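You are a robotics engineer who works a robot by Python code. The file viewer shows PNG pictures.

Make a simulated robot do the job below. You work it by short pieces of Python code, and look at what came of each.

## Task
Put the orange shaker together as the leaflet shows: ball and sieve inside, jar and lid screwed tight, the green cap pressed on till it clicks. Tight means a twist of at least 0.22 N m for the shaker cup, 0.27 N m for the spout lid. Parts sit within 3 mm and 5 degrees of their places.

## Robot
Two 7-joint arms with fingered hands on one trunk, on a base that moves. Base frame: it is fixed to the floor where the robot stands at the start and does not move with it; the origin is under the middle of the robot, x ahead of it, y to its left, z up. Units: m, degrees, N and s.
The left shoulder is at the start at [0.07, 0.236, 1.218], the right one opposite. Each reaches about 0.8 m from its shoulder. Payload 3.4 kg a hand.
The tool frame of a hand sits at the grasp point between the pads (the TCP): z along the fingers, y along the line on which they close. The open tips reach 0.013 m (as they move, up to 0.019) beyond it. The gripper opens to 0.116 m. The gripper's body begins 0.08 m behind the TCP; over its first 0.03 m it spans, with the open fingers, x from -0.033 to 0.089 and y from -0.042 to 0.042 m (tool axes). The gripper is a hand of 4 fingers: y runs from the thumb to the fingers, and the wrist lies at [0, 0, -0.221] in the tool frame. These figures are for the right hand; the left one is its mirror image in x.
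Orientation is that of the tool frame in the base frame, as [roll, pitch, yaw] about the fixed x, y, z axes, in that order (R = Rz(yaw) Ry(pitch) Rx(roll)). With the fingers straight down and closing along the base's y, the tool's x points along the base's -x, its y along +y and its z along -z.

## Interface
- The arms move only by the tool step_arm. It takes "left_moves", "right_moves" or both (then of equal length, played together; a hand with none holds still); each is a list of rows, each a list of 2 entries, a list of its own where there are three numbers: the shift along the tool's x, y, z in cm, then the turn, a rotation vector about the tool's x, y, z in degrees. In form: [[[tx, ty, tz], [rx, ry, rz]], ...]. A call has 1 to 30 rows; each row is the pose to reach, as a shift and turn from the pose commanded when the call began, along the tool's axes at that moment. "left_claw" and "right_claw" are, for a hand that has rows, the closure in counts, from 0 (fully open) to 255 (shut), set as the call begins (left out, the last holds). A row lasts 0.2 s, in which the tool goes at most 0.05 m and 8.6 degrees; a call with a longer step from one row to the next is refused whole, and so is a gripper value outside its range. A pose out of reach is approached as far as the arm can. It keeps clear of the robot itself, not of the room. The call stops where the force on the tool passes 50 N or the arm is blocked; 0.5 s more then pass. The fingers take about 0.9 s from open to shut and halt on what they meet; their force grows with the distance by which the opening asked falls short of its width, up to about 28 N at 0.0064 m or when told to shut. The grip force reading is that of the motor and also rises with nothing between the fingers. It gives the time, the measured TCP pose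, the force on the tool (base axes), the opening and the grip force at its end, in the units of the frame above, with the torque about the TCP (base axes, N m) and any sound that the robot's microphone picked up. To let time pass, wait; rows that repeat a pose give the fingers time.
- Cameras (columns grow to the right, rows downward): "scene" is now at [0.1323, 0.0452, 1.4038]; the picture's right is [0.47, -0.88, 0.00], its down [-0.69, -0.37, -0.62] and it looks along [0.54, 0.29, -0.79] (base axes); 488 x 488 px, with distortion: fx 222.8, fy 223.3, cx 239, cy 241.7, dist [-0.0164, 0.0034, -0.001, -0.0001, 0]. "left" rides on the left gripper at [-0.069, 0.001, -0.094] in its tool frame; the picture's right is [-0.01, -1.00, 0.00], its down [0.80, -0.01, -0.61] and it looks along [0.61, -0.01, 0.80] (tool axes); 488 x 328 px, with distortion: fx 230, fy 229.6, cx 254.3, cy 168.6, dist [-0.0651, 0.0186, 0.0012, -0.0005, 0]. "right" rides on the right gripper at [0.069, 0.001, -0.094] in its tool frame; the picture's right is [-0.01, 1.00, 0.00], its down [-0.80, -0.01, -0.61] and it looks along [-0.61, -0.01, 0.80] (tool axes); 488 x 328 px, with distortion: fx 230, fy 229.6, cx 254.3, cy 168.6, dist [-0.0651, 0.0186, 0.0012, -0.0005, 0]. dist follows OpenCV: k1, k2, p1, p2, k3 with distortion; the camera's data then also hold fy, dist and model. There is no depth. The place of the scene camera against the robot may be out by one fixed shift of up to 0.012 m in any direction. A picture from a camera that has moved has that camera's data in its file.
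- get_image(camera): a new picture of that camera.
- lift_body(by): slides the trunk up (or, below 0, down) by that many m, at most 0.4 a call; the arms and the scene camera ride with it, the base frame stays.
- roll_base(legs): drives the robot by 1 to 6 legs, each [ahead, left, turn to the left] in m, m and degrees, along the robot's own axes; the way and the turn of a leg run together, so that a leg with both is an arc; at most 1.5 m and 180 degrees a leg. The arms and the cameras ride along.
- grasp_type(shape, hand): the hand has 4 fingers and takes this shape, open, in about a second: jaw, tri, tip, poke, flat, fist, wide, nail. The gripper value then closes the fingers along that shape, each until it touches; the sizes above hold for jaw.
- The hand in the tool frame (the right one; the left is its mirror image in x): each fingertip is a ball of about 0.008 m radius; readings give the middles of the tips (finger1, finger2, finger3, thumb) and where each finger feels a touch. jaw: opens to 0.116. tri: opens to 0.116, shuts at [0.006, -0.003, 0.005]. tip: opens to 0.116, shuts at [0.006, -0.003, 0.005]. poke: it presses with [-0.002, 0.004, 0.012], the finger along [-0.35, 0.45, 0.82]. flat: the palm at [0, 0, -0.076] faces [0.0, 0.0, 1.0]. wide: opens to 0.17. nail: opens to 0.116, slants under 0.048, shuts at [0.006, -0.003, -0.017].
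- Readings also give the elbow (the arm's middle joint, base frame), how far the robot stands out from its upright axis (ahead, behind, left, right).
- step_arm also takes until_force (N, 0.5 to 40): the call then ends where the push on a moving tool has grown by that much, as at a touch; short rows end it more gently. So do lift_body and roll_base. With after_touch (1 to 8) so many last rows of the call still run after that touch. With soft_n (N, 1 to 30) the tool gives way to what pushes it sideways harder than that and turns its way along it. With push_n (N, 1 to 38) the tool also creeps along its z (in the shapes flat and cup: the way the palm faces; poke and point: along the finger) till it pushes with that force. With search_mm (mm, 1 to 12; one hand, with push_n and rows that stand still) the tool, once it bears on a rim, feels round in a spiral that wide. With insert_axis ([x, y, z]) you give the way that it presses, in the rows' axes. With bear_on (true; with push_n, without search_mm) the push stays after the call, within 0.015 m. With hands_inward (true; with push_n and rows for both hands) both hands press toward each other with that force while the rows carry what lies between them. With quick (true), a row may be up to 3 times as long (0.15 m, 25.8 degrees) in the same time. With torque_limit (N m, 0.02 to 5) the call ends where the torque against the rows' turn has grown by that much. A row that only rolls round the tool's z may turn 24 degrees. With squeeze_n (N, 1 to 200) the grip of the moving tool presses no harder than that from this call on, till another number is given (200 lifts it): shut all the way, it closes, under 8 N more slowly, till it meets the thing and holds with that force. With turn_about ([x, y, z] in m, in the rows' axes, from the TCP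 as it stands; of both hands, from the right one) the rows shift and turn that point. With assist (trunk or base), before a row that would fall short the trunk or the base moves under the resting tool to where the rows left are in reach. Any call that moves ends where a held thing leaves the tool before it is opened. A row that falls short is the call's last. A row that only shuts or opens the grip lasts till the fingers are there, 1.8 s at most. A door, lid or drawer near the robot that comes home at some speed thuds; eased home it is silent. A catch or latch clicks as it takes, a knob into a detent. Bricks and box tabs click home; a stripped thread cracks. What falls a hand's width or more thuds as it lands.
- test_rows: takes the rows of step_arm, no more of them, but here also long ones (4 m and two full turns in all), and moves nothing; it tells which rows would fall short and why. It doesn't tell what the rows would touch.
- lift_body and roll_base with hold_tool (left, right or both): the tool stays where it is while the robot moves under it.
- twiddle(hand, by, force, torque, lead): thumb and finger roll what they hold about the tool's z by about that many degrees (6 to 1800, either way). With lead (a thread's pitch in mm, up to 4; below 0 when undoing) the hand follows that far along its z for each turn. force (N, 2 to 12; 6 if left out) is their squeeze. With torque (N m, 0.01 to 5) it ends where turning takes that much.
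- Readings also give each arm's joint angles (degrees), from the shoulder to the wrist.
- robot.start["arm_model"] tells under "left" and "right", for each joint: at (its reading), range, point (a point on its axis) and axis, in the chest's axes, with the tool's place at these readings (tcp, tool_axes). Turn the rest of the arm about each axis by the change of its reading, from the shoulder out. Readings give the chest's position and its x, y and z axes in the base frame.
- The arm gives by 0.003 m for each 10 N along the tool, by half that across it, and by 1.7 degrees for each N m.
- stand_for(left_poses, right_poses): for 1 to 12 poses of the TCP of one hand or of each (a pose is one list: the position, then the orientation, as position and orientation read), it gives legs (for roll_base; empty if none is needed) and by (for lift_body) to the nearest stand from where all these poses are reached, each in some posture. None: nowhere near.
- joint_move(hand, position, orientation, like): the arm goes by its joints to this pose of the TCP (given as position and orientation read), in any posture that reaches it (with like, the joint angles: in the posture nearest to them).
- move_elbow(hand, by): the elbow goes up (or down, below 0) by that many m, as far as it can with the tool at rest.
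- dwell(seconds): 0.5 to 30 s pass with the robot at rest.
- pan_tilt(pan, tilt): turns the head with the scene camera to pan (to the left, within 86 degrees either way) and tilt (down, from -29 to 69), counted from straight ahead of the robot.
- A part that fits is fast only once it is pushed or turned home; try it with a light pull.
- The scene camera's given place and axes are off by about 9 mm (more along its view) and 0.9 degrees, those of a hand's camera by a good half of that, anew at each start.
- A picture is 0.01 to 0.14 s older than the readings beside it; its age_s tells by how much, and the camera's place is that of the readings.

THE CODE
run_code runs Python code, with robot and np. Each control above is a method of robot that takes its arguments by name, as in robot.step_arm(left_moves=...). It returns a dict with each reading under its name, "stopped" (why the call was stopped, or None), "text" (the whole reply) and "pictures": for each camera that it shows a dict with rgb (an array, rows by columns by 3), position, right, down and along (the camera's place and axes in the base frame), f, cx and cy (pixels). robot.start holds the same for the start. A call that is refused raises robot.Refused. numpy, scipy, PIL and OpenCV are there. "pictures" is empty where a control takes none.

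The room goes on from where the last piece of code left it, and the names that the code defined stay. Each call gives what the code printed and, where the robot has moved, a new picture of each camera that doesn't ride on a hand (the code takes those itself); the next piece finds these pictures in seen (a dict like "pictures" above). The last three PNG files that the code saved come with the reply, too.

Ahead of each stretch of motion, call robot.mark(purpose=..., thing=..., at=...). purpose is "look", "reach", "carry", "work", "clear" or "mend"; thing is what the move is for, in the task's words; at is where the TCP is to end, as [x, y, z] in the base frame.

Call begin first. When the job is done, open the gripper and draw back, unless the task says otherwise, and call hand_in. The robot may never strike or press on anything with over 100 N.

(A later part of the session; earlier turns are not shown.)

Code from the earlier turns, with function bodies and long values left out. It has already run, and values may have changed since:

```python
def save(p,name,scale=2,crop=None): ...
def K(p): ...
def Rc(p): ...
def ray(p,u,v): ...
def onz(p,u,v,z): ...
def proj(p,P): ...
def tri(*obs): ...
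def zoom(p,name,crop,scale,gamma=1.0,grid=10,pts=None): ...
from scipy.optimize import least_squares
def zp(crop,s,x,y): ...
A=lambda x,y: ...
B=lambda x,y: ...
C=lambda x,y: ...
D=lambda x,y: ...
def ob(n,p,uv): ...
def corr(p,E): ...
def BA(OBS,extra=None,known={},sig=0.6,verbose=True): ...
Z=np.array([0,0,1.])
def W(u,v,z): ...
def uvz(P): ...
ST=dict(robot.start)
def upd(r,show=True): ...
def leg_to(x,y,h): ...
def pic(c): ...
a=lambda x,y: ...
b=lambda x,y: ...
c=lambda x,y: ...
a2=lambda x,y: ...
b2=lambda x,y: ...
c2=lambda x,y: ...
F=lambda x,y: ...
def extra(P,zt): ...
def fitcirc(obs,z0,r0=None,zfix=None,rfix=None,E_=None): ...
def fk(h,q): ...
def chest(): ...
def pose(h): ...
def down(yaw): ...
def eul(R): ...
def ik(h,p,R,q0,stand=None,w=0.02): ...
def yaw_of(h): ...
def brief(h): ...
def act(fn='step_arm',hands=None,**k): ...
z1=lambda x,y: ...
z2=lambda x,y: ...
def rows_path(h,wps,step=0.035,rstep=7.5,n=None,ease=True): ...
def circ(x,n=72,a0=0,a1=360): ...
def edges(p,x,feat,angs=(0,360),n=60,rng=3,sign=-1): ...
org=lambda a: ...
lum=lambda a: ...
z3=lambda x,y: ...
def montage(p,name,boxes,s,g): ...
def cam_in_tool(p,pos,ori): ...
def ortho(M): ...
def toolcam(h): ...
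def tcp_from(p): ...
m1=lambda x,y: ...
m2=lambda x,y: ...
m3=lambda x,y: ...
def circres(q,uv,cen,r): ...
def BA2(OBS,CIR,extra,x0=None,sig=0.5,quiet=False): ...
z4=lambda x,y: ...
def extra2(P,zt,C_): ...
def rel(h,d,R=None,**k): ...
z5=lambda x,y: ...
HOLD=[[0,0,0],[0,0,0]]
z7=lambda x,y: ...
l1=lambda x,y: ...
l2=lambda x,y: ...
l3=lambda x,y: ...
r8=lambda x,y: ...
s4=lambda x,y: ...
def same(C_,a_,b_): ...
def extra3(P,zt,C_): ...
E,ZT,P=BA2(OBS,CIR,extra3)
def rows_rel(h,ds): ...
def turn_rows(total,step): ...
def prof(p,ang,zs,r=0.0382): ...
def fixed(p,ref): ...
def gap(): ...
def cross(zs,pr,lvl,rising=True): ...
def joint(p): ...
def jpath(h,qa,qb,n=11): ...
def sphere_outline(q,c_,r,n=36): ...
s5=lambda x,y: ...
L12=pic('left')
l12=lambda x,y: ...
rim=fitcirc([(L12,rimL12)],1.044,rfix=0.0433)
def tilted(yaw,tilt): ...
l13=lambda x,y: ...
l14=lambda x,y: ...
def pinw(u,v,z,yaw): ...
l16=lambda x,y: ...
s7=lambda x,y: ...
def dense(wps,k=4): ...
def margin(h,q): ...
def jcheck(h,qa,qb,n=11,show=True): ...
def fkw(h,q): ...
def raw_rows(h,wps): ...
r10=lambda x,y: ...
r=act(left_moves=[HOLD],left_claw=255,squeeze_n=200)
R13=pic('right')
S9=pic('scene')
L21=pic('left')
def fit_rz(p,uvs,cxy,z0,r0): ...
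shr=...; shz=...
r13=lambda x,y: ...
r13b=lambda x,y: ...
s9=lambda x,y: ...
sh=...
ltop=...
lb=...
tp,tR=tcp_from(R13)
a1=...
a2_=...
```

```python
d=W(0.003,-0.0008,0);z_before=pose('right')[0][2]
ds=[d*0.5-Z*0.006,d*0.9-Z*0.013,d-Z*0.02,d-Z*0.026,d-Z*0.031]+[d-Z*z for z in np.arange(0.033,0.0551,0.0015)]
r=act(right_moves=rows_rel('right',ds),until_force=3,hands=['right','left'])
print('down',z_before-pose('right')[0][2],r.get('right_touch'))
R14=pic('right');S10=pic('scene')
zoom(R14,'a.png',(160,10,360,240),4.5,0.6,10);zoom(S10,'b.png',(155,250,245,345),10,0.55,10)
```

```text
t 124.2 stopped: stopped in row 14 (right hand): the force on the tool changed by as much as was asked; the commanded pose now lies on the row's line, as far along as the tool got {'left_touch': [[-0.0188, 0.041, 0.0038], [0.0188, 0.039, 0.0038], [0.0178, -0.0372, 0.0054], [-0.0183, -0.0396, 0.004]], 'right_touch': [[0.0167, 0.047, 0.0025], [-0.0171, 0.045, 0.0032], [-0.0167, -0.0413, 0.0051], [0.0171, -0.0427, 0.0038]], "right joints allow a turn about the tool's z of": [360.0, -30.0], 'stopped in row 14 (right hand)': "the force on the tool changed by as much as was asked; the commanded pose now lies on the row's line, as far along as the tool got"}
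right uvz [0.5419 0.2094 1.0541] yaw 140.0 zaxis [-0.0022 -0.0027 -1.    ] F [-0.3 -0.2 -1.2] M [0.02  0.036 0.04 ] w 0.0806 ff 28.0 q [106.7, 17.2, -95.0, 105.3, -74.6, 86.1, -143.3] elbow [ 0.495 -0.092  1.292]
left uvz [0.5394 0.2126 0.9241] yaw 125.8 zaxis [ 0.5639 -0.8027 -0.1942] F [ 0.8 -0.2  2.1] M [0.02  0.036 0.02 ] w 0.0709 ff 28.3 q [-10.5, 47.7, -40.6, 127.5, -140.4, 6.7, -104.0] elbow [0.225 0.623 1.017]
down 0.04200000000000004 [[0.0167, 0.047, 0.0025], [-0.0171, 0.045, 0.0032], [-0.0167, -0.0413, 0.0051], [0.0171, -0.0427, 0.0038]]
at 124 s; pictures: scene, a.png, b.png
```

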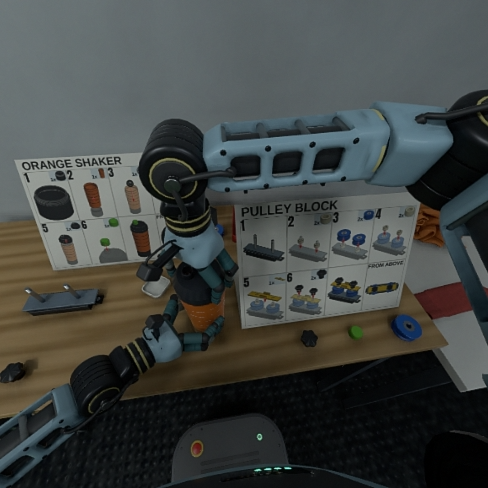

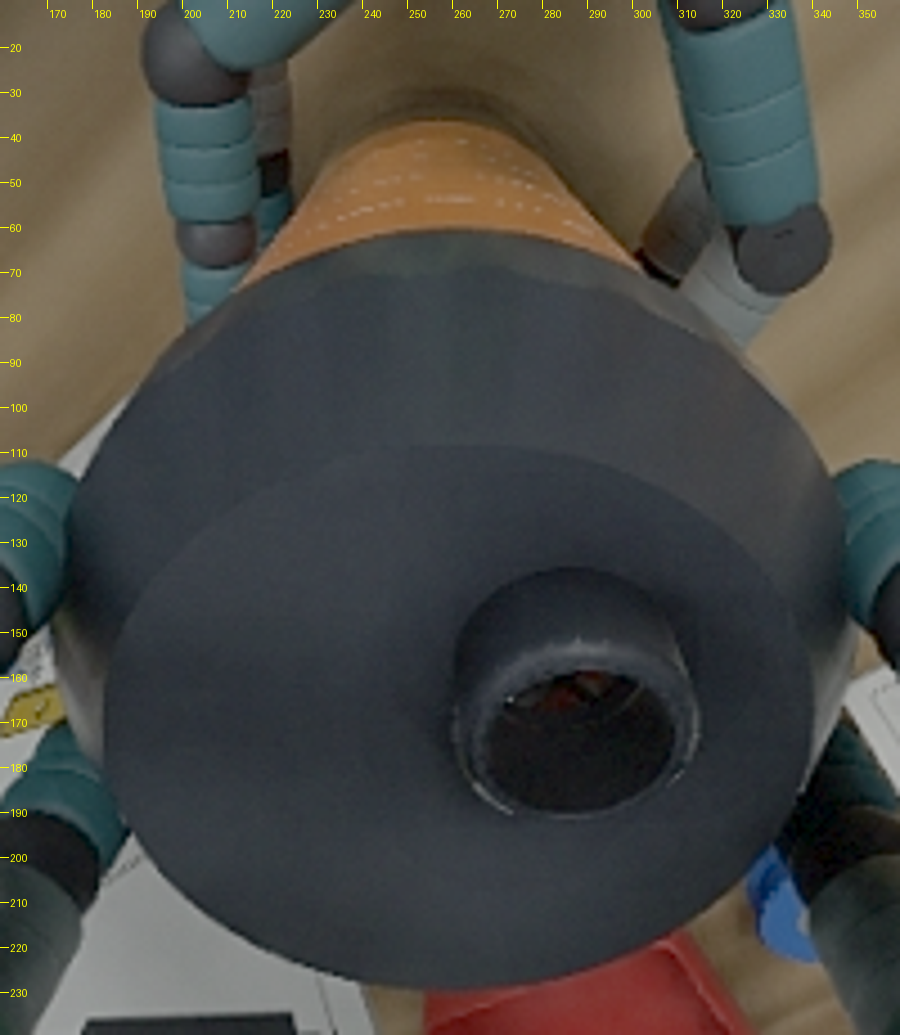

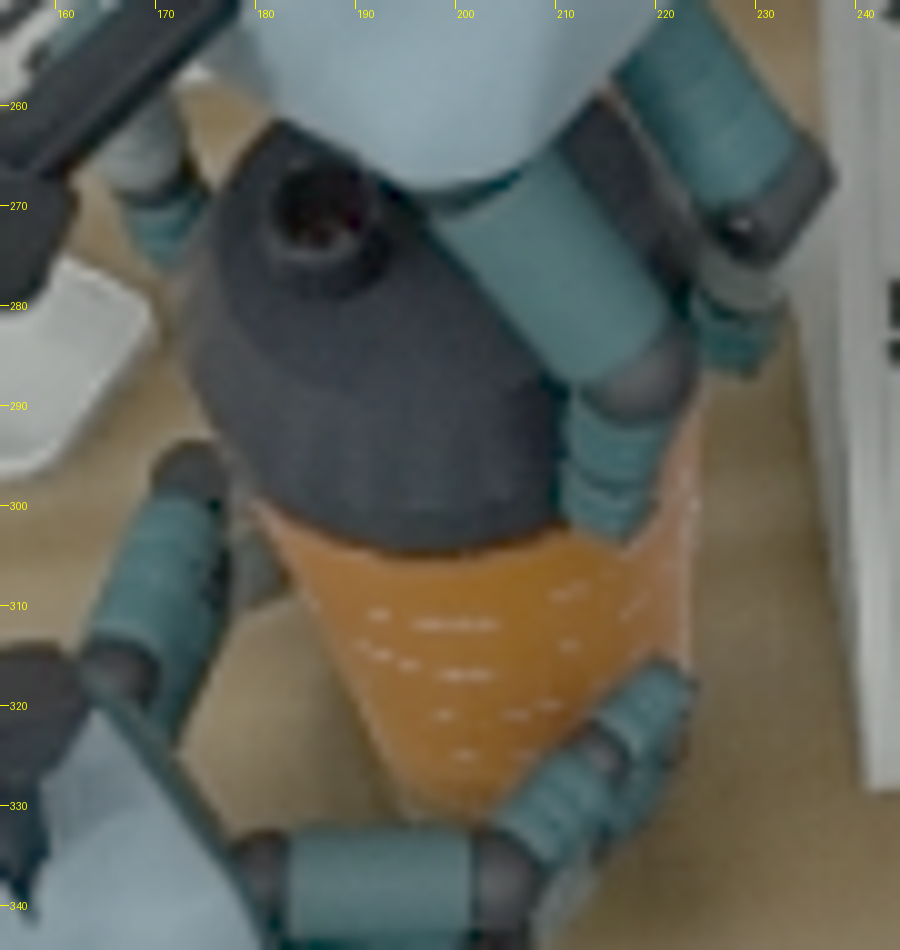

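```python
robot.mark(purpose='work',thing='spout lid',at=W(0.542,0.21,1.048).tolist())
y0=yaw_of('right');z0=pose('right')[0][2]
try:
    r=act(right_moves=turn_rows(300,12),push_n=8,torque_limit=0.2,turn_about=[0.0004,0.0021,0],hands=['right','left'])
except robot.Refused as ex:
    print(ex)
    r=act(right_moves=turn_rows(249,8.3),push_n=8,torque_limit=0.2,turn_about=[0.0004,0.0021,0],hands=['right','left'])
print('turned',(y0-yaw_of('right'))%360,'dz',pose('right')[0][2]-z0,r.get('right_touch'))
S11=pic('scene');zoom(S11,'b.png',(155,250,245,345),10,0.55,10)
```

```text
t 129.9 stopped: None {'left_touch': [[-0.0184, 0.0408, 0.0032], [0.0178, 0.0383, 0.0035], [0.0171, -0.0375, 0.0051], [-0.0187, -0.0385, 0.0044]], 'right_touch': [[0.0169, 0.0472, 0.0026], [-0.0176, 0.0463, 0.0036], [-0.0172, -0.0412, 0.004], [0.0168, -0.0433, 0.0039]], "right joints allow a turn about the tool's z of": [60.0, -330.0]}
right uvz [0.5449 0.2078 1.0515] yaw -159.9 zaxis [ 0.0016  0.0006 -1.    ] F [-2.5 -0.4  7.1] M [0.027 0.065 0.1  ] w 0.0802 ff 28.1 q [132.6, 8.8, -120.1, 105.0, -50.3, 63.7, 144.6] elbow [ 0.445 -0.058  1.39 ]
left uvz [0.5388 0.2139 0.9233] yaw 125.8 zaxis [ 0.5622 -0.8034 -0.1959] F [3.  0.2 0.5] M [ 0.022  0.005 -0.05 ] w 0.0704 ff 28.2 q [-10.1, 47.8, -40.9, 127.3, -140.1, 6.6, -104.0] elbow [0.224 0.621 1.017]
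turned 299.9 dz -0.0025999999999999357 [[0.0169, 0.0472, 0.0026], [-0.0176, 0.0463, 0.0036], [-0.0172, -0.0412, 0.004], [0.0168, -0.0433, 0.0039]]
at 130 s; pictures: scene, b.png
```

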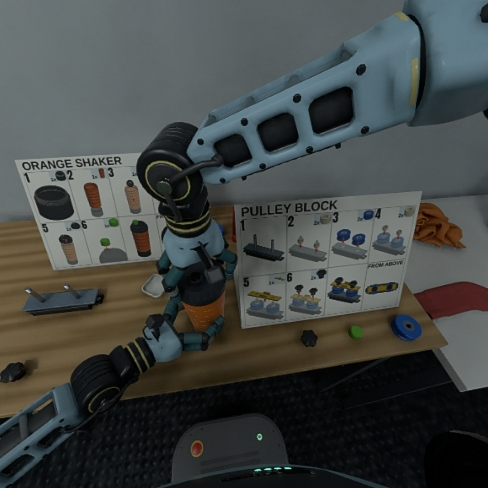

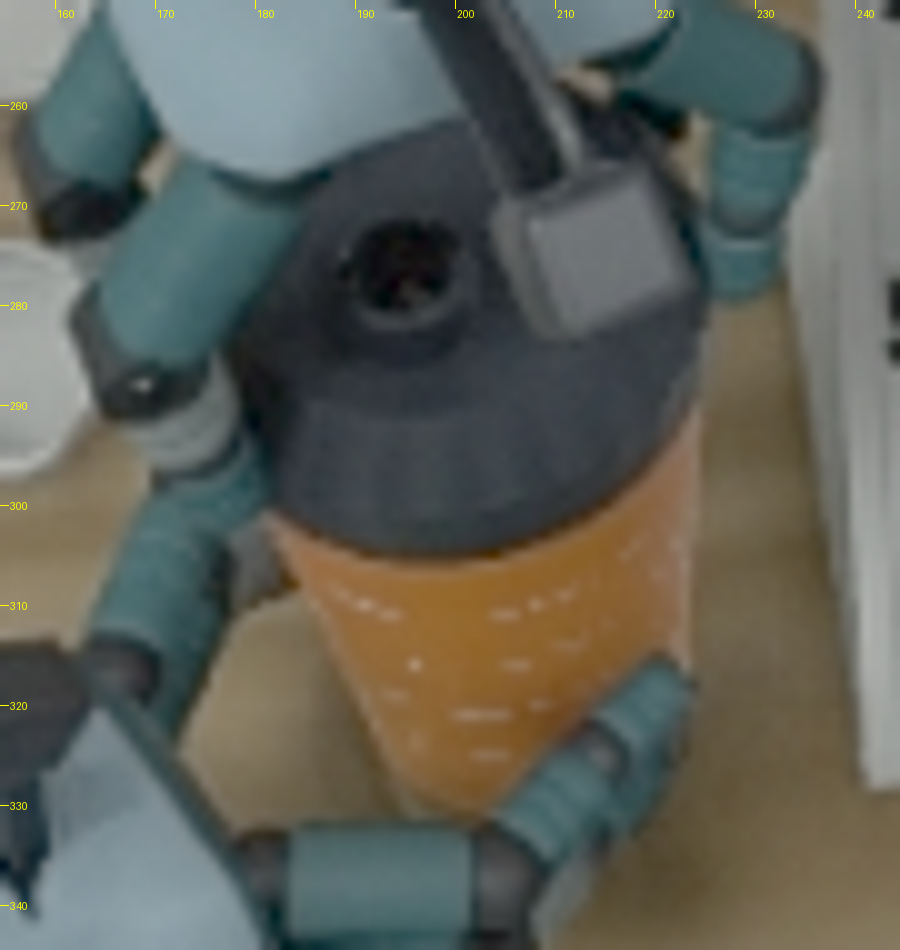

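```python
r=act(right_moves=[HOLD],right_claw=28)
r=act(right_moves=[[[0.03,0.12,-0.15],[0,0,0]]])
r=act(right_moves=turn_rows(-300,23.1))
R15=pic('right');zoom(R15,'a.png',(0,0,488,328),2.5,0.6,50)
```

```text
t 132.0 stopped: None {'left_mean force': [0.3, 0.21, 1.35], 'left_touch': [[-0.0198, 0.0409, 0.0044], [0.0181, 0.039, 0.0035], [0.0174, -0.0366, 0.0052], [-0.0195, -0.0388, 0.004]], 'right_mean force': [-0.27, -0.01, -0.42], "right joints allow a turn about the tool's z of": [60.0, -330.0]}
right uvz [0.5447 0.2076 1.0516] yaw -160.0 zaxis [ 0.0039 -0.0004 -1.    ] F [ 1.3 -0.6  0.8] M [0.022 0.005 0.01 ] w 0.1041 ff 0.0 q [132.8, 8.8, -120.1, 105.2, -50.2, 63.6, 144.8] elbow [ 0.447 -0.058  1.39 ]
t 132.6 stopped: None {'left_touch': [[-0.0194, 0.0411, 0.0043], [0.0184, 0.0387, 0.0039], [0.0179, -0.0373, 0.0048], [-0.0194, -0.0395, 0.0035]], "right joints allow a turn about the tool's z of": [60.0, -330.0]}
right uvz [0.5443 0.2101 1.05  ] yaw -160.0 zaxis [ 0.0022 -0.001  -1.    ] F [-0.2 -0.5 -0.6] M [-0.01   0.002 -0.02 ] w 0.1036 ff 0.1 q [132.7, 8.6, -120.2, 105.1, -50.3, 63.5, 144.9] elbow [ 0.446 -0.055  1.389]
t 135.8 stopped: None {'left_touch': [[-0.0192, 0.0406, 0.0029], [0.0181, 0.0395, 0.0042], [0.0179, -0.0368, 0.0049], [-0.0187, -0.0383, 0.0041]], "right joints allow a turn about the tool's z of": [360.0, -30.0]}
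right uvz [0.5441 0.2096 1.05  ] yaw 140.0 zaxis [ 0.0022  0.0027 -1.    ] F [ 0.2 -0.1 -0.2] M [-0.039  0.01   0.02 ] w 0.1035 ff 0.0 q [102.8, 17.5, -92.1, 105.4, -78.0, 88.3, -142.8] elbow [ 0.496 -0.095  1.273]
at 136 s; pictures: scene, a.png
```

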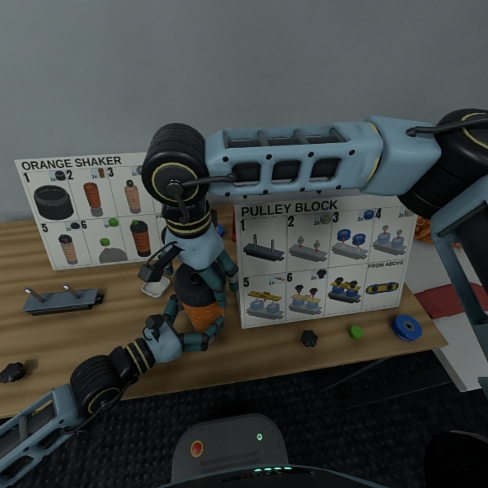

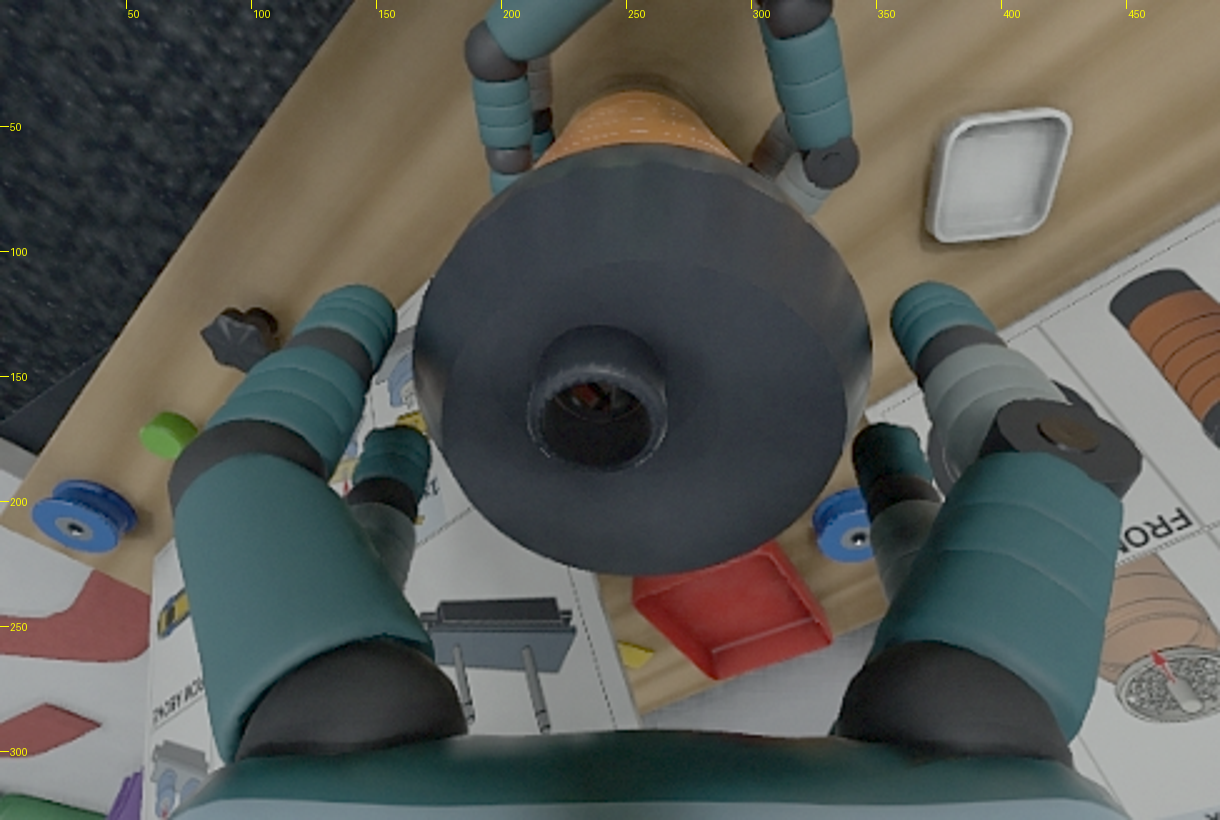

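```python
lt2=fitcirc([(R15,[D(*q_) for q_ in[(441,410),(460,485),(520,543),(580,568),(645,576),(710,566),(770,540),(830,480),(847,410),(645,259),(720,272)]])],1.07,rfix=0.0381)
tp,tR=tcp_from(R15);o_=tR.inv().apply(lt2[:3]-tp);print('lid top in tool',o_)
r=act(right_moves=[HOLD],right_claw=255);ft=np.array(r['right_fingertips']);print(ft.tolist(),r.get('right_touch'))
yc=float(ft[:,1].mean());y0=yaw_of('right');z0=pose('right')[0][2]
r=act(right_moves=turn_rows(300,10),push_n=8,torque_limit=0.2,turn_about=[0,yc,0],hands=['right','left'])
print('turned',(y0-yaw_of('right'))%360,'dz',pose('right')[0][2]-z0,r.get('right_touch'))
```

```text
c [0.4745 0.338  1.0716] uvz [0.5429 0.2112 1.0716] r 0.0381 rms px 0.25 sd [0.0002 0.0001 0.0002 9.    ]
lid top in tool [ 0.0027  0.0001 -0.0186]
t 137.3 stopped: None {'left_mean force': [0.04, 0.38, 1.23], 'left_touch': [[-0.0189, 0.0414, 0.0038], [0.0173, 0.0394, 0.0033], [0.0175, -0.0372, 0.0044], [-0.0187, -0.0384, 0.0041]], 'right_mean force': [-0.03, -0.16, -0.17], 'right_touch': [[0.0167, 0.0458, 0.0028], [-0.0161, 0.0452, 0.0047], [-0.018, -0.0435, 0.0036], [0.0185, -0.0452, 0.0037]], "right joints allow a turn about the tool's z of": [360.0, -30.0]}
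right uvz [0.5448 0.2091 1.0507] yaw 140.0 zaxis [-0.0002  0.0025 -1.    ] F [ 0.5 -0.6  0.1] M [-0.012 -0.048  0.01 ] w 0.0834 ff 28.2 q [102.8, 17.5, -92.1, 105.4, -78.0, 88.3, -142.7] elbow [ 0.496 -0.095  1.273]
[[0.0189, 0.0497, 0.0048], [-0.0185, 0.0482, 0.0051], [-0.019, -0.0475, 0.005], [0.0192, -0.0499, 0.0037]] [[0.0167, 0.0458, 0.0028], [-0.0161, 0.0452, 0.0047], [-0.018, -0.0435, 0.0036], [0.0185, -0.0452, 0.0037]]
t 144.0 stopped: None {'left_touch': [[-0.0193, 0.0415, 0.0038], [0.0176, 0.038, 0.0035], [0.0189, -0.0366, 0.0048], [-0.0186, -0.0393, 0.0042]], 'right_touch': [[0.0182, 0.0458, 0.0038], [-0.0159, 0.0453, 0.005], [-0.0181, -0.043, 0.0037], [0.0179, -0.0452, 0.0045]], "right joints allow a turn about the tool's z of": [60.0, -330.0]}
right uvz [0.5452 0.2109 1.0464] yaw -159.9 zaxis [-0.0018  0.0049 -1.    ] F [0.2 2.2 5.7] M [0.187 0.128 0.08 ] w 0.0831 ff 27.1 q [123.0, 13.0, -111.8, 105.1, -60.9, 70.4, 150.6] elbow [ 0.47  -0.075  1.357]
left uvz [0.5384 0.2137 0.9232] yaw 124.5 zaxis [ 0.5626 -0.8032 -0.1959] F [-0.  -2.2 -0.6] M [ 0.087 -0.146 -0.1  ] w 0.07 ff 27.6 q [-10.3, 47.8, -40.8, 127.4, -140.4, 6.6, -104.1] elbow [0.226 0.625 1.019]
turned 299.9 dz -0.0042999999999999705 [[0.0182, 0.0458, 0.0038], [-0.0159, 0.0453, 0.005], [-0.0181, -0.043, 0.0037], [0.0179, -0.0452, 0.0045]]
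at 144 s; pictures: scene
```

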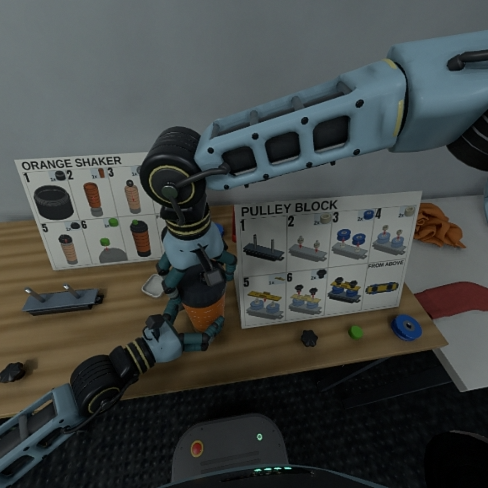

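```python
r=act(right_moves=[HOLD],right_claw=28)
r=act(right_moves=turn_rows(-300,23.1))
R16=pic('right');zoom(R16,'a.png',(0,0,488,328),2.5,0.6,50);S12=pic('scene');zoom(S12,'b.png',(155,250,245,345),10,0.55,10)
```

```text
t 146.2 stopped: None {'left_mean force': [-0.21, -0.67, 0.33], 'left_touch': [[-0.0186, 0.041, 0.0042], [0.0181, 0.0388, 0.0042], [0.0178, -0.0369, 0.0048], [-0.0185, -0.0385, 0.005]], 'right_mean force': [0.2, 0.36, 0.48], "right joints allow a turn about the tool's z of": [60.0, -330.0]}
right uvz [0.5451 0.2107 1.0466] yaw -159.9 zaxis [-0.003   0.0082 -1.    ] F [-0.8 -0.1 -0.2] M [ 0.007 -0.012 -0.02 ] w 0.102 ff 0.1 q [122.9, 13.0, -111.7, 105.1, -60.7, 70.5, 150.5] elbow [ 0.47  -0.075  1.357]
t 149.4 stopped: None {'left_touch': [[-0.019, 0.0412, 0.0036], [0.0184, 0.0396, 0.0045], [0.0177, -0.0366, 0.0053], [-0.019, -0.0383, 0.0037]], "right joints allow a turn about the tool's z of": [360.0, -30.0]}
right uvz [0.5457 0.2095 1.043 ] yaw 139.7 zaxis [ 0.0038 -0.0009 -1.    ] F [-0.8  0.3  0.2] M [-0.007  0.012  0.03 ] w 0.1022 ff 0.2 q [98.5, 17.5, -89.5, 105.6, -81.6, 90.7, -141.8] elbow [ 0.505 -0.095  1.26 ]
at 149 s; pictures: scene, a.png, b.png
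```

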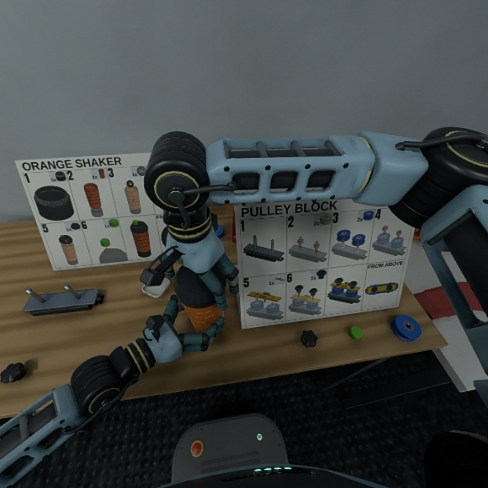

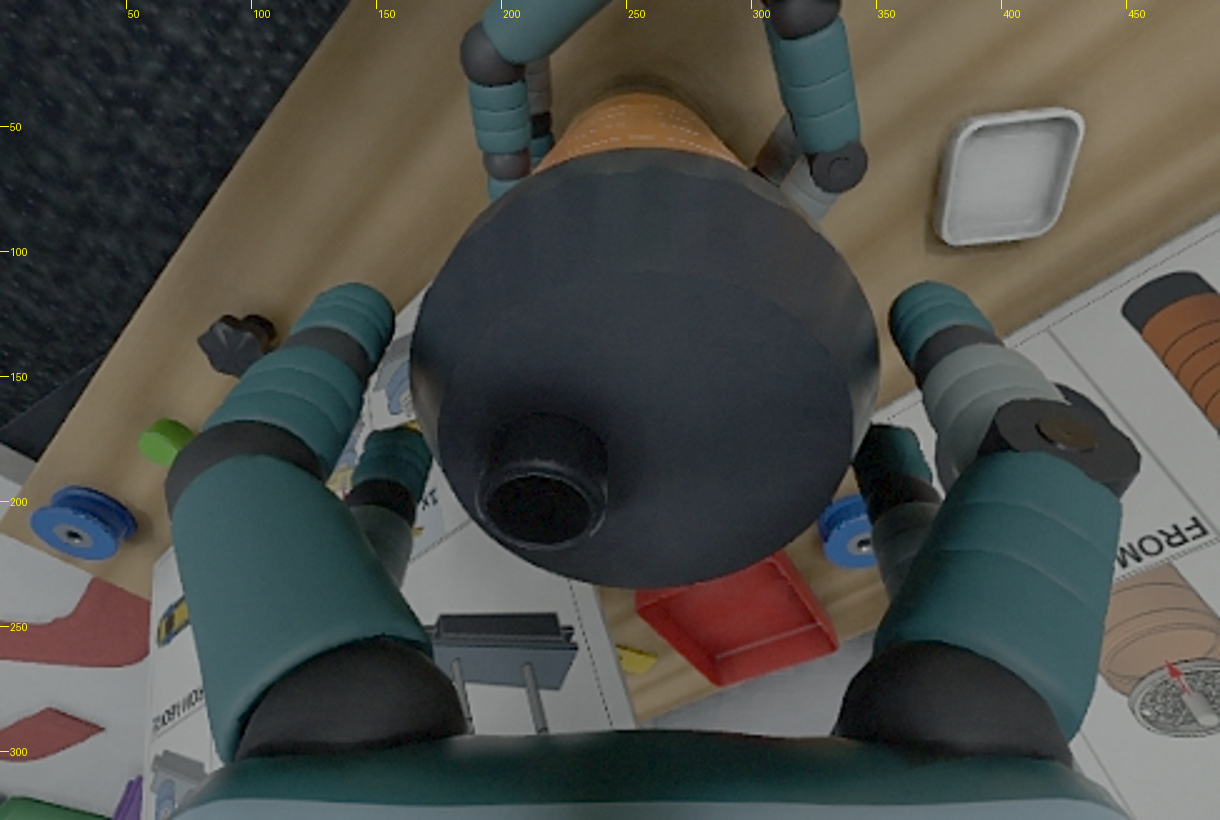

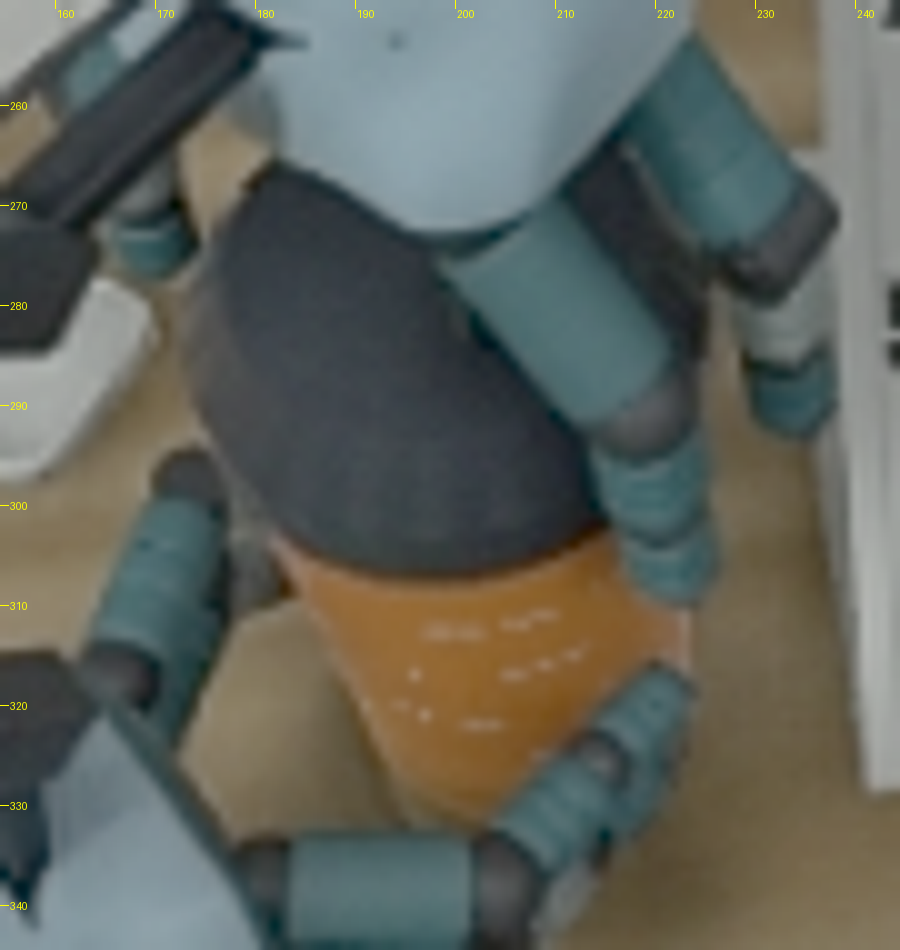

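```python
lt3=fitcirc([(R16,[D(*q_) for q_ in[(437,420),(455,492),(580,579),(645,588),(715,578),(780,548),(835,490),(853,420),(645,270),(720,283)]])],1.07,rfix=0.0381)
tp,tR=tcp_from(R16);o_=tR.inv().apply(lt3[:3]-tp);print('lid top in tool',o_)
sft=[float(np.clip((o_[0]-0.0004)*100,-.3,.3)),float(np.clip((o_[1]-0.0002)*100,-.3,.3)),float(np.clip((o_[2]+0.0175)*100,-.5,0))];print(sft)
act(right_moves=[[sft,[0,0,0]]])
r=act(right_moves=[HOLD],right_claw=255);ft=np.array(r['right_fingertips']);print(ft.tolist(),r.get('right_touch'))
yc=float(ft[:,1].mean());y0=yaw_of('right');z0=pose('right')[0][2]
r=act(right_moves=turn_rows(255,8.5),push_n=8,torque_limit=0.22,turn_about=[0,yc,0],hands=['right','left'])
print('turned',(y0-yaw_of('right'))%360,'dz',pose('right')[0][2]-z0,r.get('right_touch'))
```

```text
c [0.4742 0.3376 1.068 ] uvz [0.5425 0.211  1.068 ] r 0.0381 rms px 0.38 sd [0.0002 0.0001 0.0002 9.    ]
lid top in tool [ 0.0022  0.0002 -0.0217]
[0.18397304866533687, -0.0038608097626549346, -0.4227282839876254]
t 149.9 stopped: None {'left_touch': [[-0.0193, 0.0417, 0.0038], [0.018, 0.0386, 0.0047], [0.018, -0.0376, 0.0046], [-0.0184, -0.0388, 0.0041]], "right joints allow a turn about the tool's z of": [360.0, -30.0]}
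right uvz [0.544  0.2108 1.0487] yaw 139.7 zaxis [ 0.0038 -0.0009 -1.    ] F [ 0.3 -0.2  0.5] M [-0.005  0.022 -0.02 ] w 0.1022 ff 0.1 q [98.8, 17.2, -89.2, 105.4, -81.2, 91.0, -141.6] elbow [ 0.5   -0.093  1.261]
t 151.2 stopped: None {'left_mean force': [0.51, 0.48, 1.05], 'left_touch': [[-0.0193, 0.0413, 0.0041], [0.0179, 0.0393, 0.0038], [0.0178, -0.0366, 0.0052], [-0.0196, -0.0385, 0.0038]], 'right_mean force': [-0.26, -0.44, -0.32], 'right_touch': [[0.0166, 0.0476, 0.0028], [-0.0169, 0.0453, 0.0044], [-0.0166, -0.0442, 0.0044], [0.018, -0.0438, 0.0046]], "right joints allow a turn about the tool's z of": [360.0, -30.0]}
right uvz [0.5431 0.2102 1.0477] yaw 139.8 zaxis [ 0.0013 -0.0011 -1.    ] F [-0.5 -2.   0.6] M [-0.09   0.012  0.06 ] w 0.0807 ff 28.1 q [98.8, 17.2, -89.2, 105.5, -81.1, 91.1, -141.6] elbow [ 0.498 -0.094  1.26 ]
[[0.0188, 0.0514, 0.0047], [-0.0191, 0.0505, 0.0054], [-0.0191, -0.048, 0.0044], [0.0195, -0.0479, 0.0043]] [[0.0166, 0.0476, 0.0028], [-0.0169, 0.0453, 0.0044], [-0.0166, -0.0442, 0.0044], [0.018, -0.0438, 0.0046]]
t 154.7 stopped: stopped in row 15 (right hand): the torque grew by the amount asked; the commanded pose is now the measured one {'left_touch': [[-0.0188, 0.0412, 0.0042], [0.018, 0.039, 0.0043], [0.0182, -0.0368, 0.0057], [-0.0192, -0.0388, 0.0036]], 'right_touch': [[0.0166, 0.0471, 0.0027], [-0.0173, 0.0445, 0.0037], [-0.0162, -0.044, 0.0044], [0.0177, -0.0426, 0.0038]], "right joints allow a turn about the tool's z of": [250.0, -140.0], 'stopped in row 15 (right hand)': 'the torque grew by the amount asked; the commanded pose is now the measured one'}
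right uvz [0.543  0.2122 1.0458] yaw 26.9 zaxis [-0.0054 -0.0086 -0.9999] F [-2.  -0.3  2.1] M [-0.048  0.053 -0.47 ] w 0.0803 ff 28.0 q [102.3, 16.3, -92.6, 104.6, -78.2, 88.3, -29.3] elbow [ 0.5   -0.089  1.273]
left uvz [0.539  0.2143 0.9233] yaw 126.8 zaxis [ 0.5618 -0.8034 -0.1976] F [1.7 0.5 1.8] M [ 0.036 -0.061  0.46 ] w 0.0699 ff 28.7 q [-9.8, 48.2, -41.2, 127.1, -139.8, 6.3, -103.9] elbow [0.228 0.623 1.022]
turned 112.9 dz -0.0019000000000000128 [[0.0166, 0.0471, 0.0027], [-0.0173, 0.0445, 0.0037], [-0.0162, -0.044, 0.0044], [0.0177, -0.0426, 0.0038]]
at 155 s; pictures: scene
```

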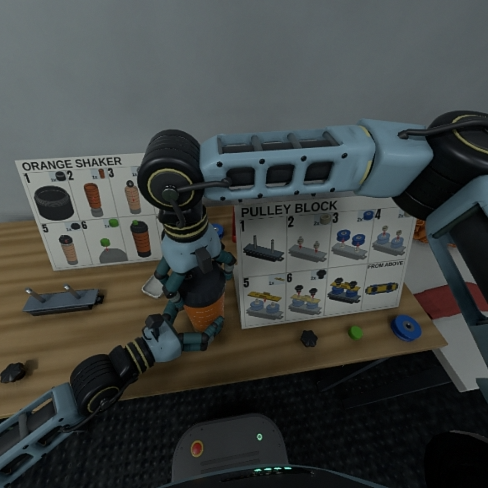

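```python
for k in range(5):
    mz=0.5*(ST['right_moment'][2]-ST['left_moment'][2])
    if mz>0.36: break
    stp=3.0 if mz<0.1 else 2.0
    r=act(right_moves=turn_rows(stp,1.5),turn_about=[0,yc,0],hands=['right','left'])
    print('step',stp,'Mz',ST['right_moment'][2],ST['left_moment'][2])
```

```text
t 155.5 stopped: None {'left_touch': [[-0.0191, 0.0417, 0.0044], [0.0179, 0.0392, 0.0038], [0.0173, -0.0381, 0.0057], [-0.019, -0.0392, 0.0045]], 'right_touch': [[0.0158, 0.0466, 0.0023], [-0.0166, 0.0448, 0.0041], [-0.0162, -0.044, 0.0039], [0.0181, -0.0436, 0.0044]], "right joints allow a turn about the tool's z of": [240.0, -140.0]}
right uvz [0.543  0.2122 1.0458] yaw 26.0 zaxis [-0.0047 -0.0062 -1.    ] F [-1.5 -0.9  2.1] M [-0.114  0.039  0.18 ] w 0.0803 ff 28.1 q [102.2, 16.5, -92.6, 104.7, -78.2, 88.2, -28.5] elbow [ 0.5   -0.091  1.273]
left uvz [0.5403 0.2141 0.9221] yaw 126.0 zaxis [ 0.5563 -0.8072 -0.1976] F [1.7 0.7 2.5] M [ 0.07  -0.007 -0.09 ] w 0.0701 ff 27.9 q [-9.2, 48.7, -41.7, 127.0, -139.5, 6.0, -103.9] elbow [0.228 0.627 1.023]
step 3.0 Mz 0.18 -0.09
t 156.6 stopped: None {'left_touch': [[-0.019, 0.041, 0.0042], [0.0178, 0.0394, 0.0036], [0.0185, -0.037, 0.0045], [-0.0187, -0.0388, 0.0037]], 'right_touch': [[0.0165, 0.0471, 0.0018], [-0.0164, 0.0455, 0.0045], [-0.0157, -0.043, 0.0038], [0.0179, -0.0435, 0.004]], "right joints allow a turn about the tool's z of": [240.0, -140.0]}
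right uvz [0.5419 0.2131 1.047 ] yaw 24.4 zaxis [-0.0074 -0.0091 -0.9999] F [-1.8  0.2  1. ] M [-0.009  0.085  0.48 ] w 0.0804 ff 28.4 q [102.3, 16.4, -92.7, 104.8, -78.1, 88.3, -26.7] elbow [ 0.5   -0.088  1.273]
left uvz [0.5399 0.2141 0.9221] yaw 125.2 zaxis [ 0.548  -0.8132 -0.1959] F [2.4 1.4 2.2] M [ 0.036 -0.02  -0.42 ] w 0.0701 ff 28.1 q [-7.8, 49.7, -43.0, 126.9, -138.7, 5.4, -103.8] elbow [0.23  0.632 1.024]
step 2.0 Mz 0.48 -0.42
at 157 s; pictures: scene
```

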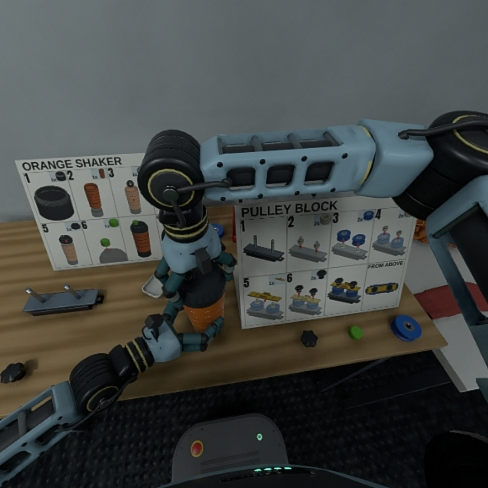

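```python
robot.mark(purpose='clear',thing='spout lid',at=W(0.542,0.211,1.11).tolist())
r=act(right_moves=[HOLD],right_claw=25,hands=['right','left'])
pr=uvz(pose('right')[0])
act(right_moves=rows_path('right',[(W(pr[0],pr[1],1.115),down(10),14)],step=0.025))
R17=pic('right');zoom(R17,'a.png',(170,20,340,190),6,0.5,10)
CAP=W(0.4637,-0.138,0.866)
rr=rows_path('right',[(W(0.505,0.09,1.12),down(-45),55),(W(0.47,-0.07,1.05),down(-120),130),(W(0.4637,-0.135,0.975),down(-162),172),(W(0.4637,-0.138,0.925),down(-176),186)],step=0.03,rstep=8)
t=robot.test_rows(right_moves=rr);print(len(rr),t['text'])
```

```text
t 157.8 stopped: None {'left_mean force': [0.85, 0.9, 1.37], 'left_touch': [[-0.0186, 0.0407, 0.0036], [0.018, 0.0391, 0.0034], [0.0185, -0.0369, 0.0051], [-0.0186, -0.0395, 0.0038]], 'right_mean force': [-0.8, -0.29, 0.65], "right joints allow a turn about the tool's z of": [240.0, -140.0]}
right uvz [0.5425 0.2124 1.0457] yaw 23.5 zaxis [-0.0036 -0.0092 -1.    ] F [0.3 0.  0.8] M [-0.036  0.02   0.   ] w 0.1049 ff 0.1 q [102.3, 16.4, -92.8, 104.7, -78.2, 88.1, -26.0] elbow [ 0.5   -0.088  1.273]
left uvz [0.538  0.2141 0.9225] yaw 125.6 zaxis [ 0.5551 -0.8084 -0.1959] F [-0.1 -0.9  1.4] M [ 0.005 -0.104 -0.03 ] w 0.0704 ff 27.6 q [-9.3, 48.6, -41.8, 127.0, -139.6, 5.9, -103.9] elbow [0.229 0.626 1.023]
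t 159.0 stopped: None {'left_touch': [[-0.0191, 0.0407, 0.0038], [0.018, 0.0393, 0.0038], [0.0176, -0.0373, 0.0048], [-0.0182, -0.0388, 0.0041]], "right joints allow a turn about the tool's z of": [240.0, -160.0]}
right uvz [0.5436 0.2128 1.1155] yaw 10.2 zaxis [-0.0044  0.0045 -1.    ] F [-0.4  0.1  0.4] M [-0.012 -0.007  0.02 ] w 0.1047 ff 0.1 q [108.6, 16.3, -87.1, 101.0, -70.8, 94.1, -14.3] elbow [ 0.492 -0.088  1.306]
25 right hand would fall short: row 24, 25 (row 24: joint 7 at its end (1 is at the shoulder); short by 0.004 m and 67.0 degrees; another posture of the arm reaches the last pose; with assist the robot looks for a place from which the rows are in reach)
right fingertips at the last pose, as now bent (base frame): [[0.447, 0.031, 0.919], [0.482, 0.044, 0.919], [0.52, -0.071, 0.919], [0.485, -0.083, 0.92]]
at 159 s; pictures: scene, a.png
```

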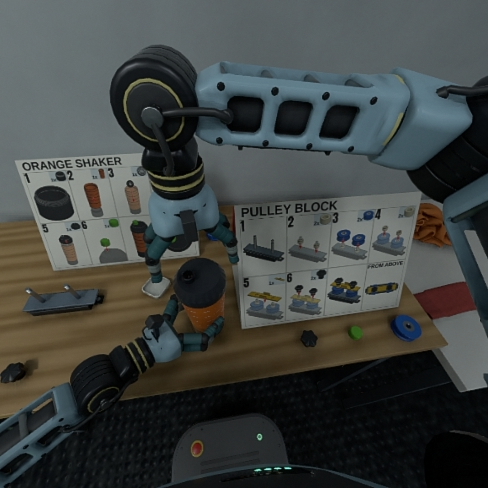

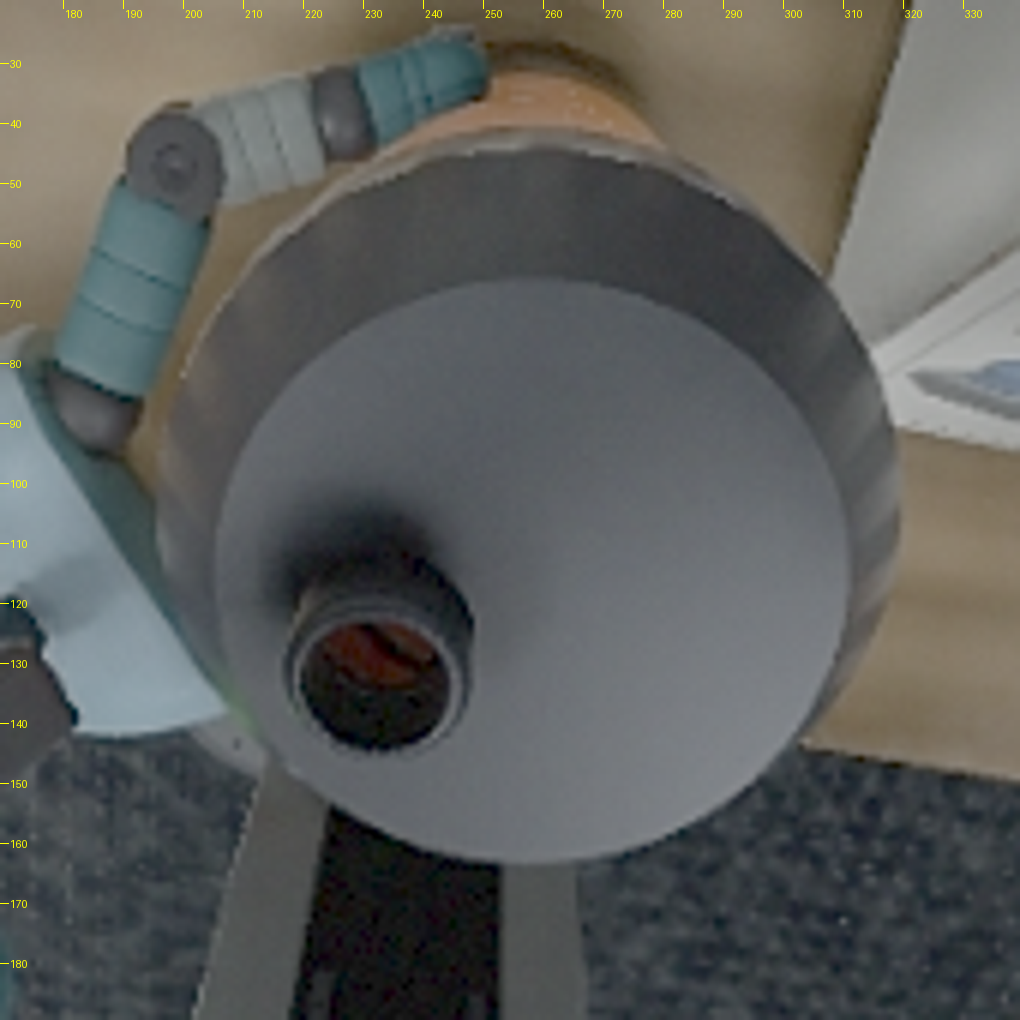

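```python
r17=lambda x,y:zp((170,20),6,x,y)
lt4=fitcirc([(R17,[r17(*q_) for q_ in[(216,570),(240,690),(330,797),(430,850),(535,864),(650,845),(760,785),(828,685),(851,565),(815,425),(700,315),(535,277),(380,310),(260,420)]])],1.066,rfix=0.0381)
spi=fitcirc([(R17,[r17(*q_) for q_ in[(298,685),(320,640),(372,622),(428,640),(451,690),(428,735),(375,753),(320,735)]])],1.079,zfix=lt4[2]+0.013)
spo=fitcirc([(R17,[r17(*q_) for q_ in[(283,680),(305,738),(375,763),(445,738),(470,680)]])],1.079,zfix=lt4[2]+0.0125)
print('spout offset',np.linalg.norm(spi[:2]-lt4[:2]))
def unwrap(rows):
    prev=np.zeros(3);out=[]
    for t_,rv in rows:
        rv=np.array(rv);a_=np.linalg.norm(rv)
        if a_>90:
            alt=rv*(a_-360)/a_
            if np.linalg.norm(alt-prev)<np.linalg.norm(rv-prev): rv=alt
        prev=rv;out.append([t_,rv.round(3).tolist()])
    return out
rr=unwrap(rr);t=robot.test_rows(right_moves=rr);print(t['text'])
if 'every row' in t['text']:
    robot.mark(purpose='reach',thing='green cap',at=W(0.4637,-0.138,0.867).tolist())
    act(right_moves=rr,right_claw=170)
    R18=pic('right');q=corr(R18,E);zoom(R18,'a.png',(200,60,310,170),9,0.7,10,proj(q,circ([*CAP,0.0146],24)))
```

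```text
c [0.4767 0.3387 1.0678] uvz [0.5452 0.2114 1.0678] r 0.0381 rms px 0.36 sd [0.0002 0.0002 0.0004 9.    ]
c [0.4659 0.3539 1.0808] uvz [0.5385 0.2288 1.0808] r 0.0086 rms px 0.26 sd [0.0002 0.0002 9.     0.0001]
c [0.4662 0.354  1.0803] uvz [0.5388 0.2288 1.0803] r 0.0107 rms px 0.33 sd [0.0004 0.0002 9.     0.0002]
spout offset 0.018658569507675547
every row is in reach
right fingertips at the last pose, as now bent (base frame): [[0.447, 0.031, 0.919], [0.482, 0.044, 0.919], [0.52, -0.071, 0.919], [0.485, -0.083, 0.92]]
t 165.4 stopped: None {'left_touch': [[-0.0188, 0.0408, 0.0036], [0.0181, 0.0391, 0.0035], [0.0183, -0.037, 0.0046], [-0.0185, -0.0391, 0.0045]], "right joints allow a turn about the tool's z of": [40.0, -300.0]}
right uvz [ 0.4641 -0.1391  0.9256] yaw -176.1 zaxis [ 0.0035  0.0002 -1.    ] F [ 0.3 -0.2  0.1] M [ 0.017  0.027 -0.01 ] w 0.038 ff 0.1 q [103.2, 99.6, -118.9, 139.1, -103.6, 81.3, 127.0] elbow [ 0.22  -0.313  1.198]
at 165 s; pictures: scene, a.png
```

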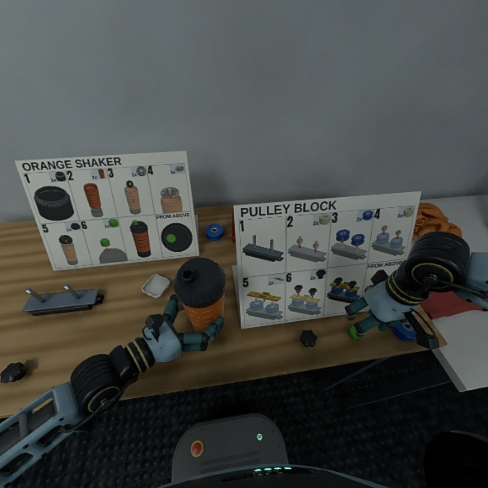

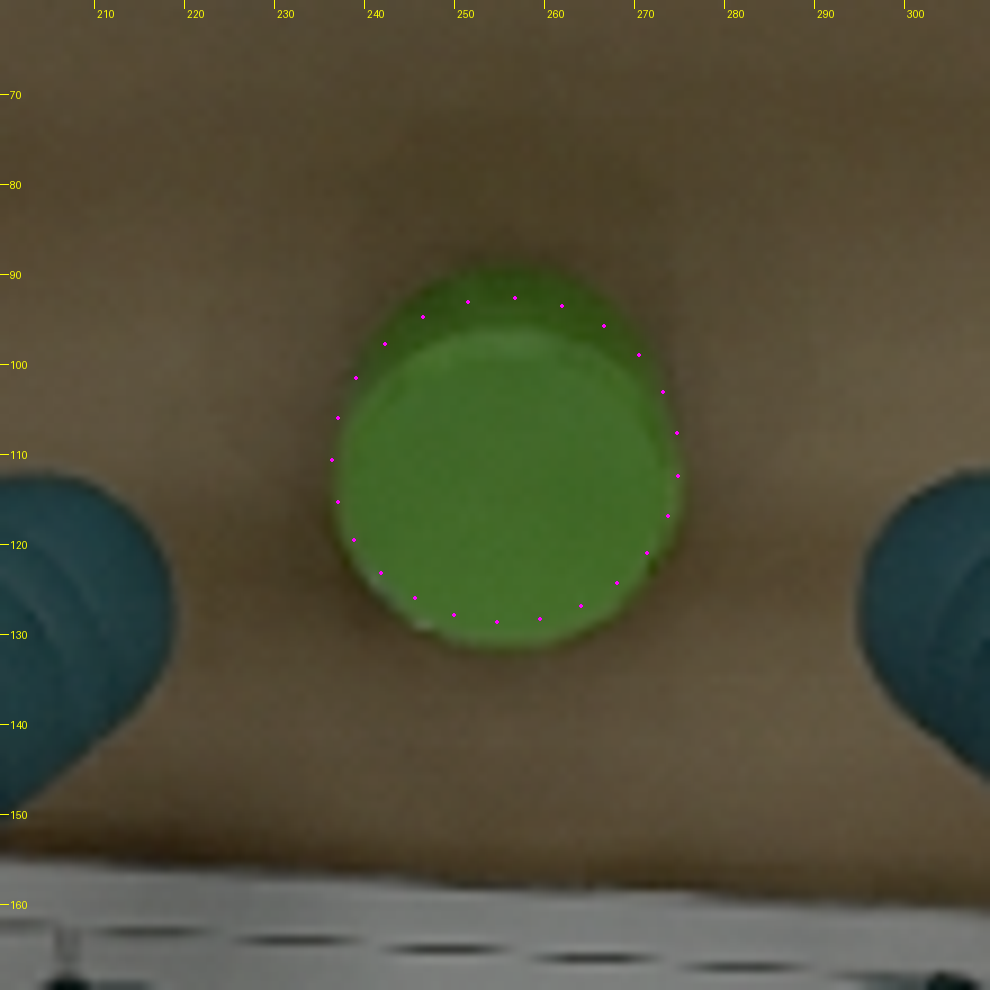

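```python
r18=lambda x,y:zp((200,60),9,x,y);q=corr(R18,E)
top=[r18(*q_) for q_ in[(333,490),(360,575),(425,632),(505,652),(590,632),(655,575),(683,490),(505,325),(415,350),(600,350)]]
bot=[r18(*q_) for q_ in[(505,263),(430,283),(380,325),(580,283),(630,325)]]
s=least_squares(lambda x:[circres(q,uv,x[:3],x[3]) for uv in top]+[circres(q,uv,np.array([x[0],x[1],ZT]),x[3]) for uv in bot],[*CAP,0.0146],x_scale=.01)
capx=s.x;print(uvz(capx[:3]),capx[3],np.abs(s.fun).max())
tp,tR=tcp_from(R18);print(uvz(tp),tR.inv().apply(capx[:3]-tp))
zoom(L21,'a.png',(400,45,460,125),12,0.8,10,list(proj(corr(L21,E),circ(capx,16)))+list(proj(corr(L21,E),circ([capx[0],capx[1],ZT,capx[3]],16))))
```

```text
[ 0.466  -0.1377  0.8667] 0.01480636755413759 0.413844762183439
[ 0.4658 -0.1378  0.9277] [-0.0001 -0.      0.061 ]
at 165 s; pictures: a.png
```

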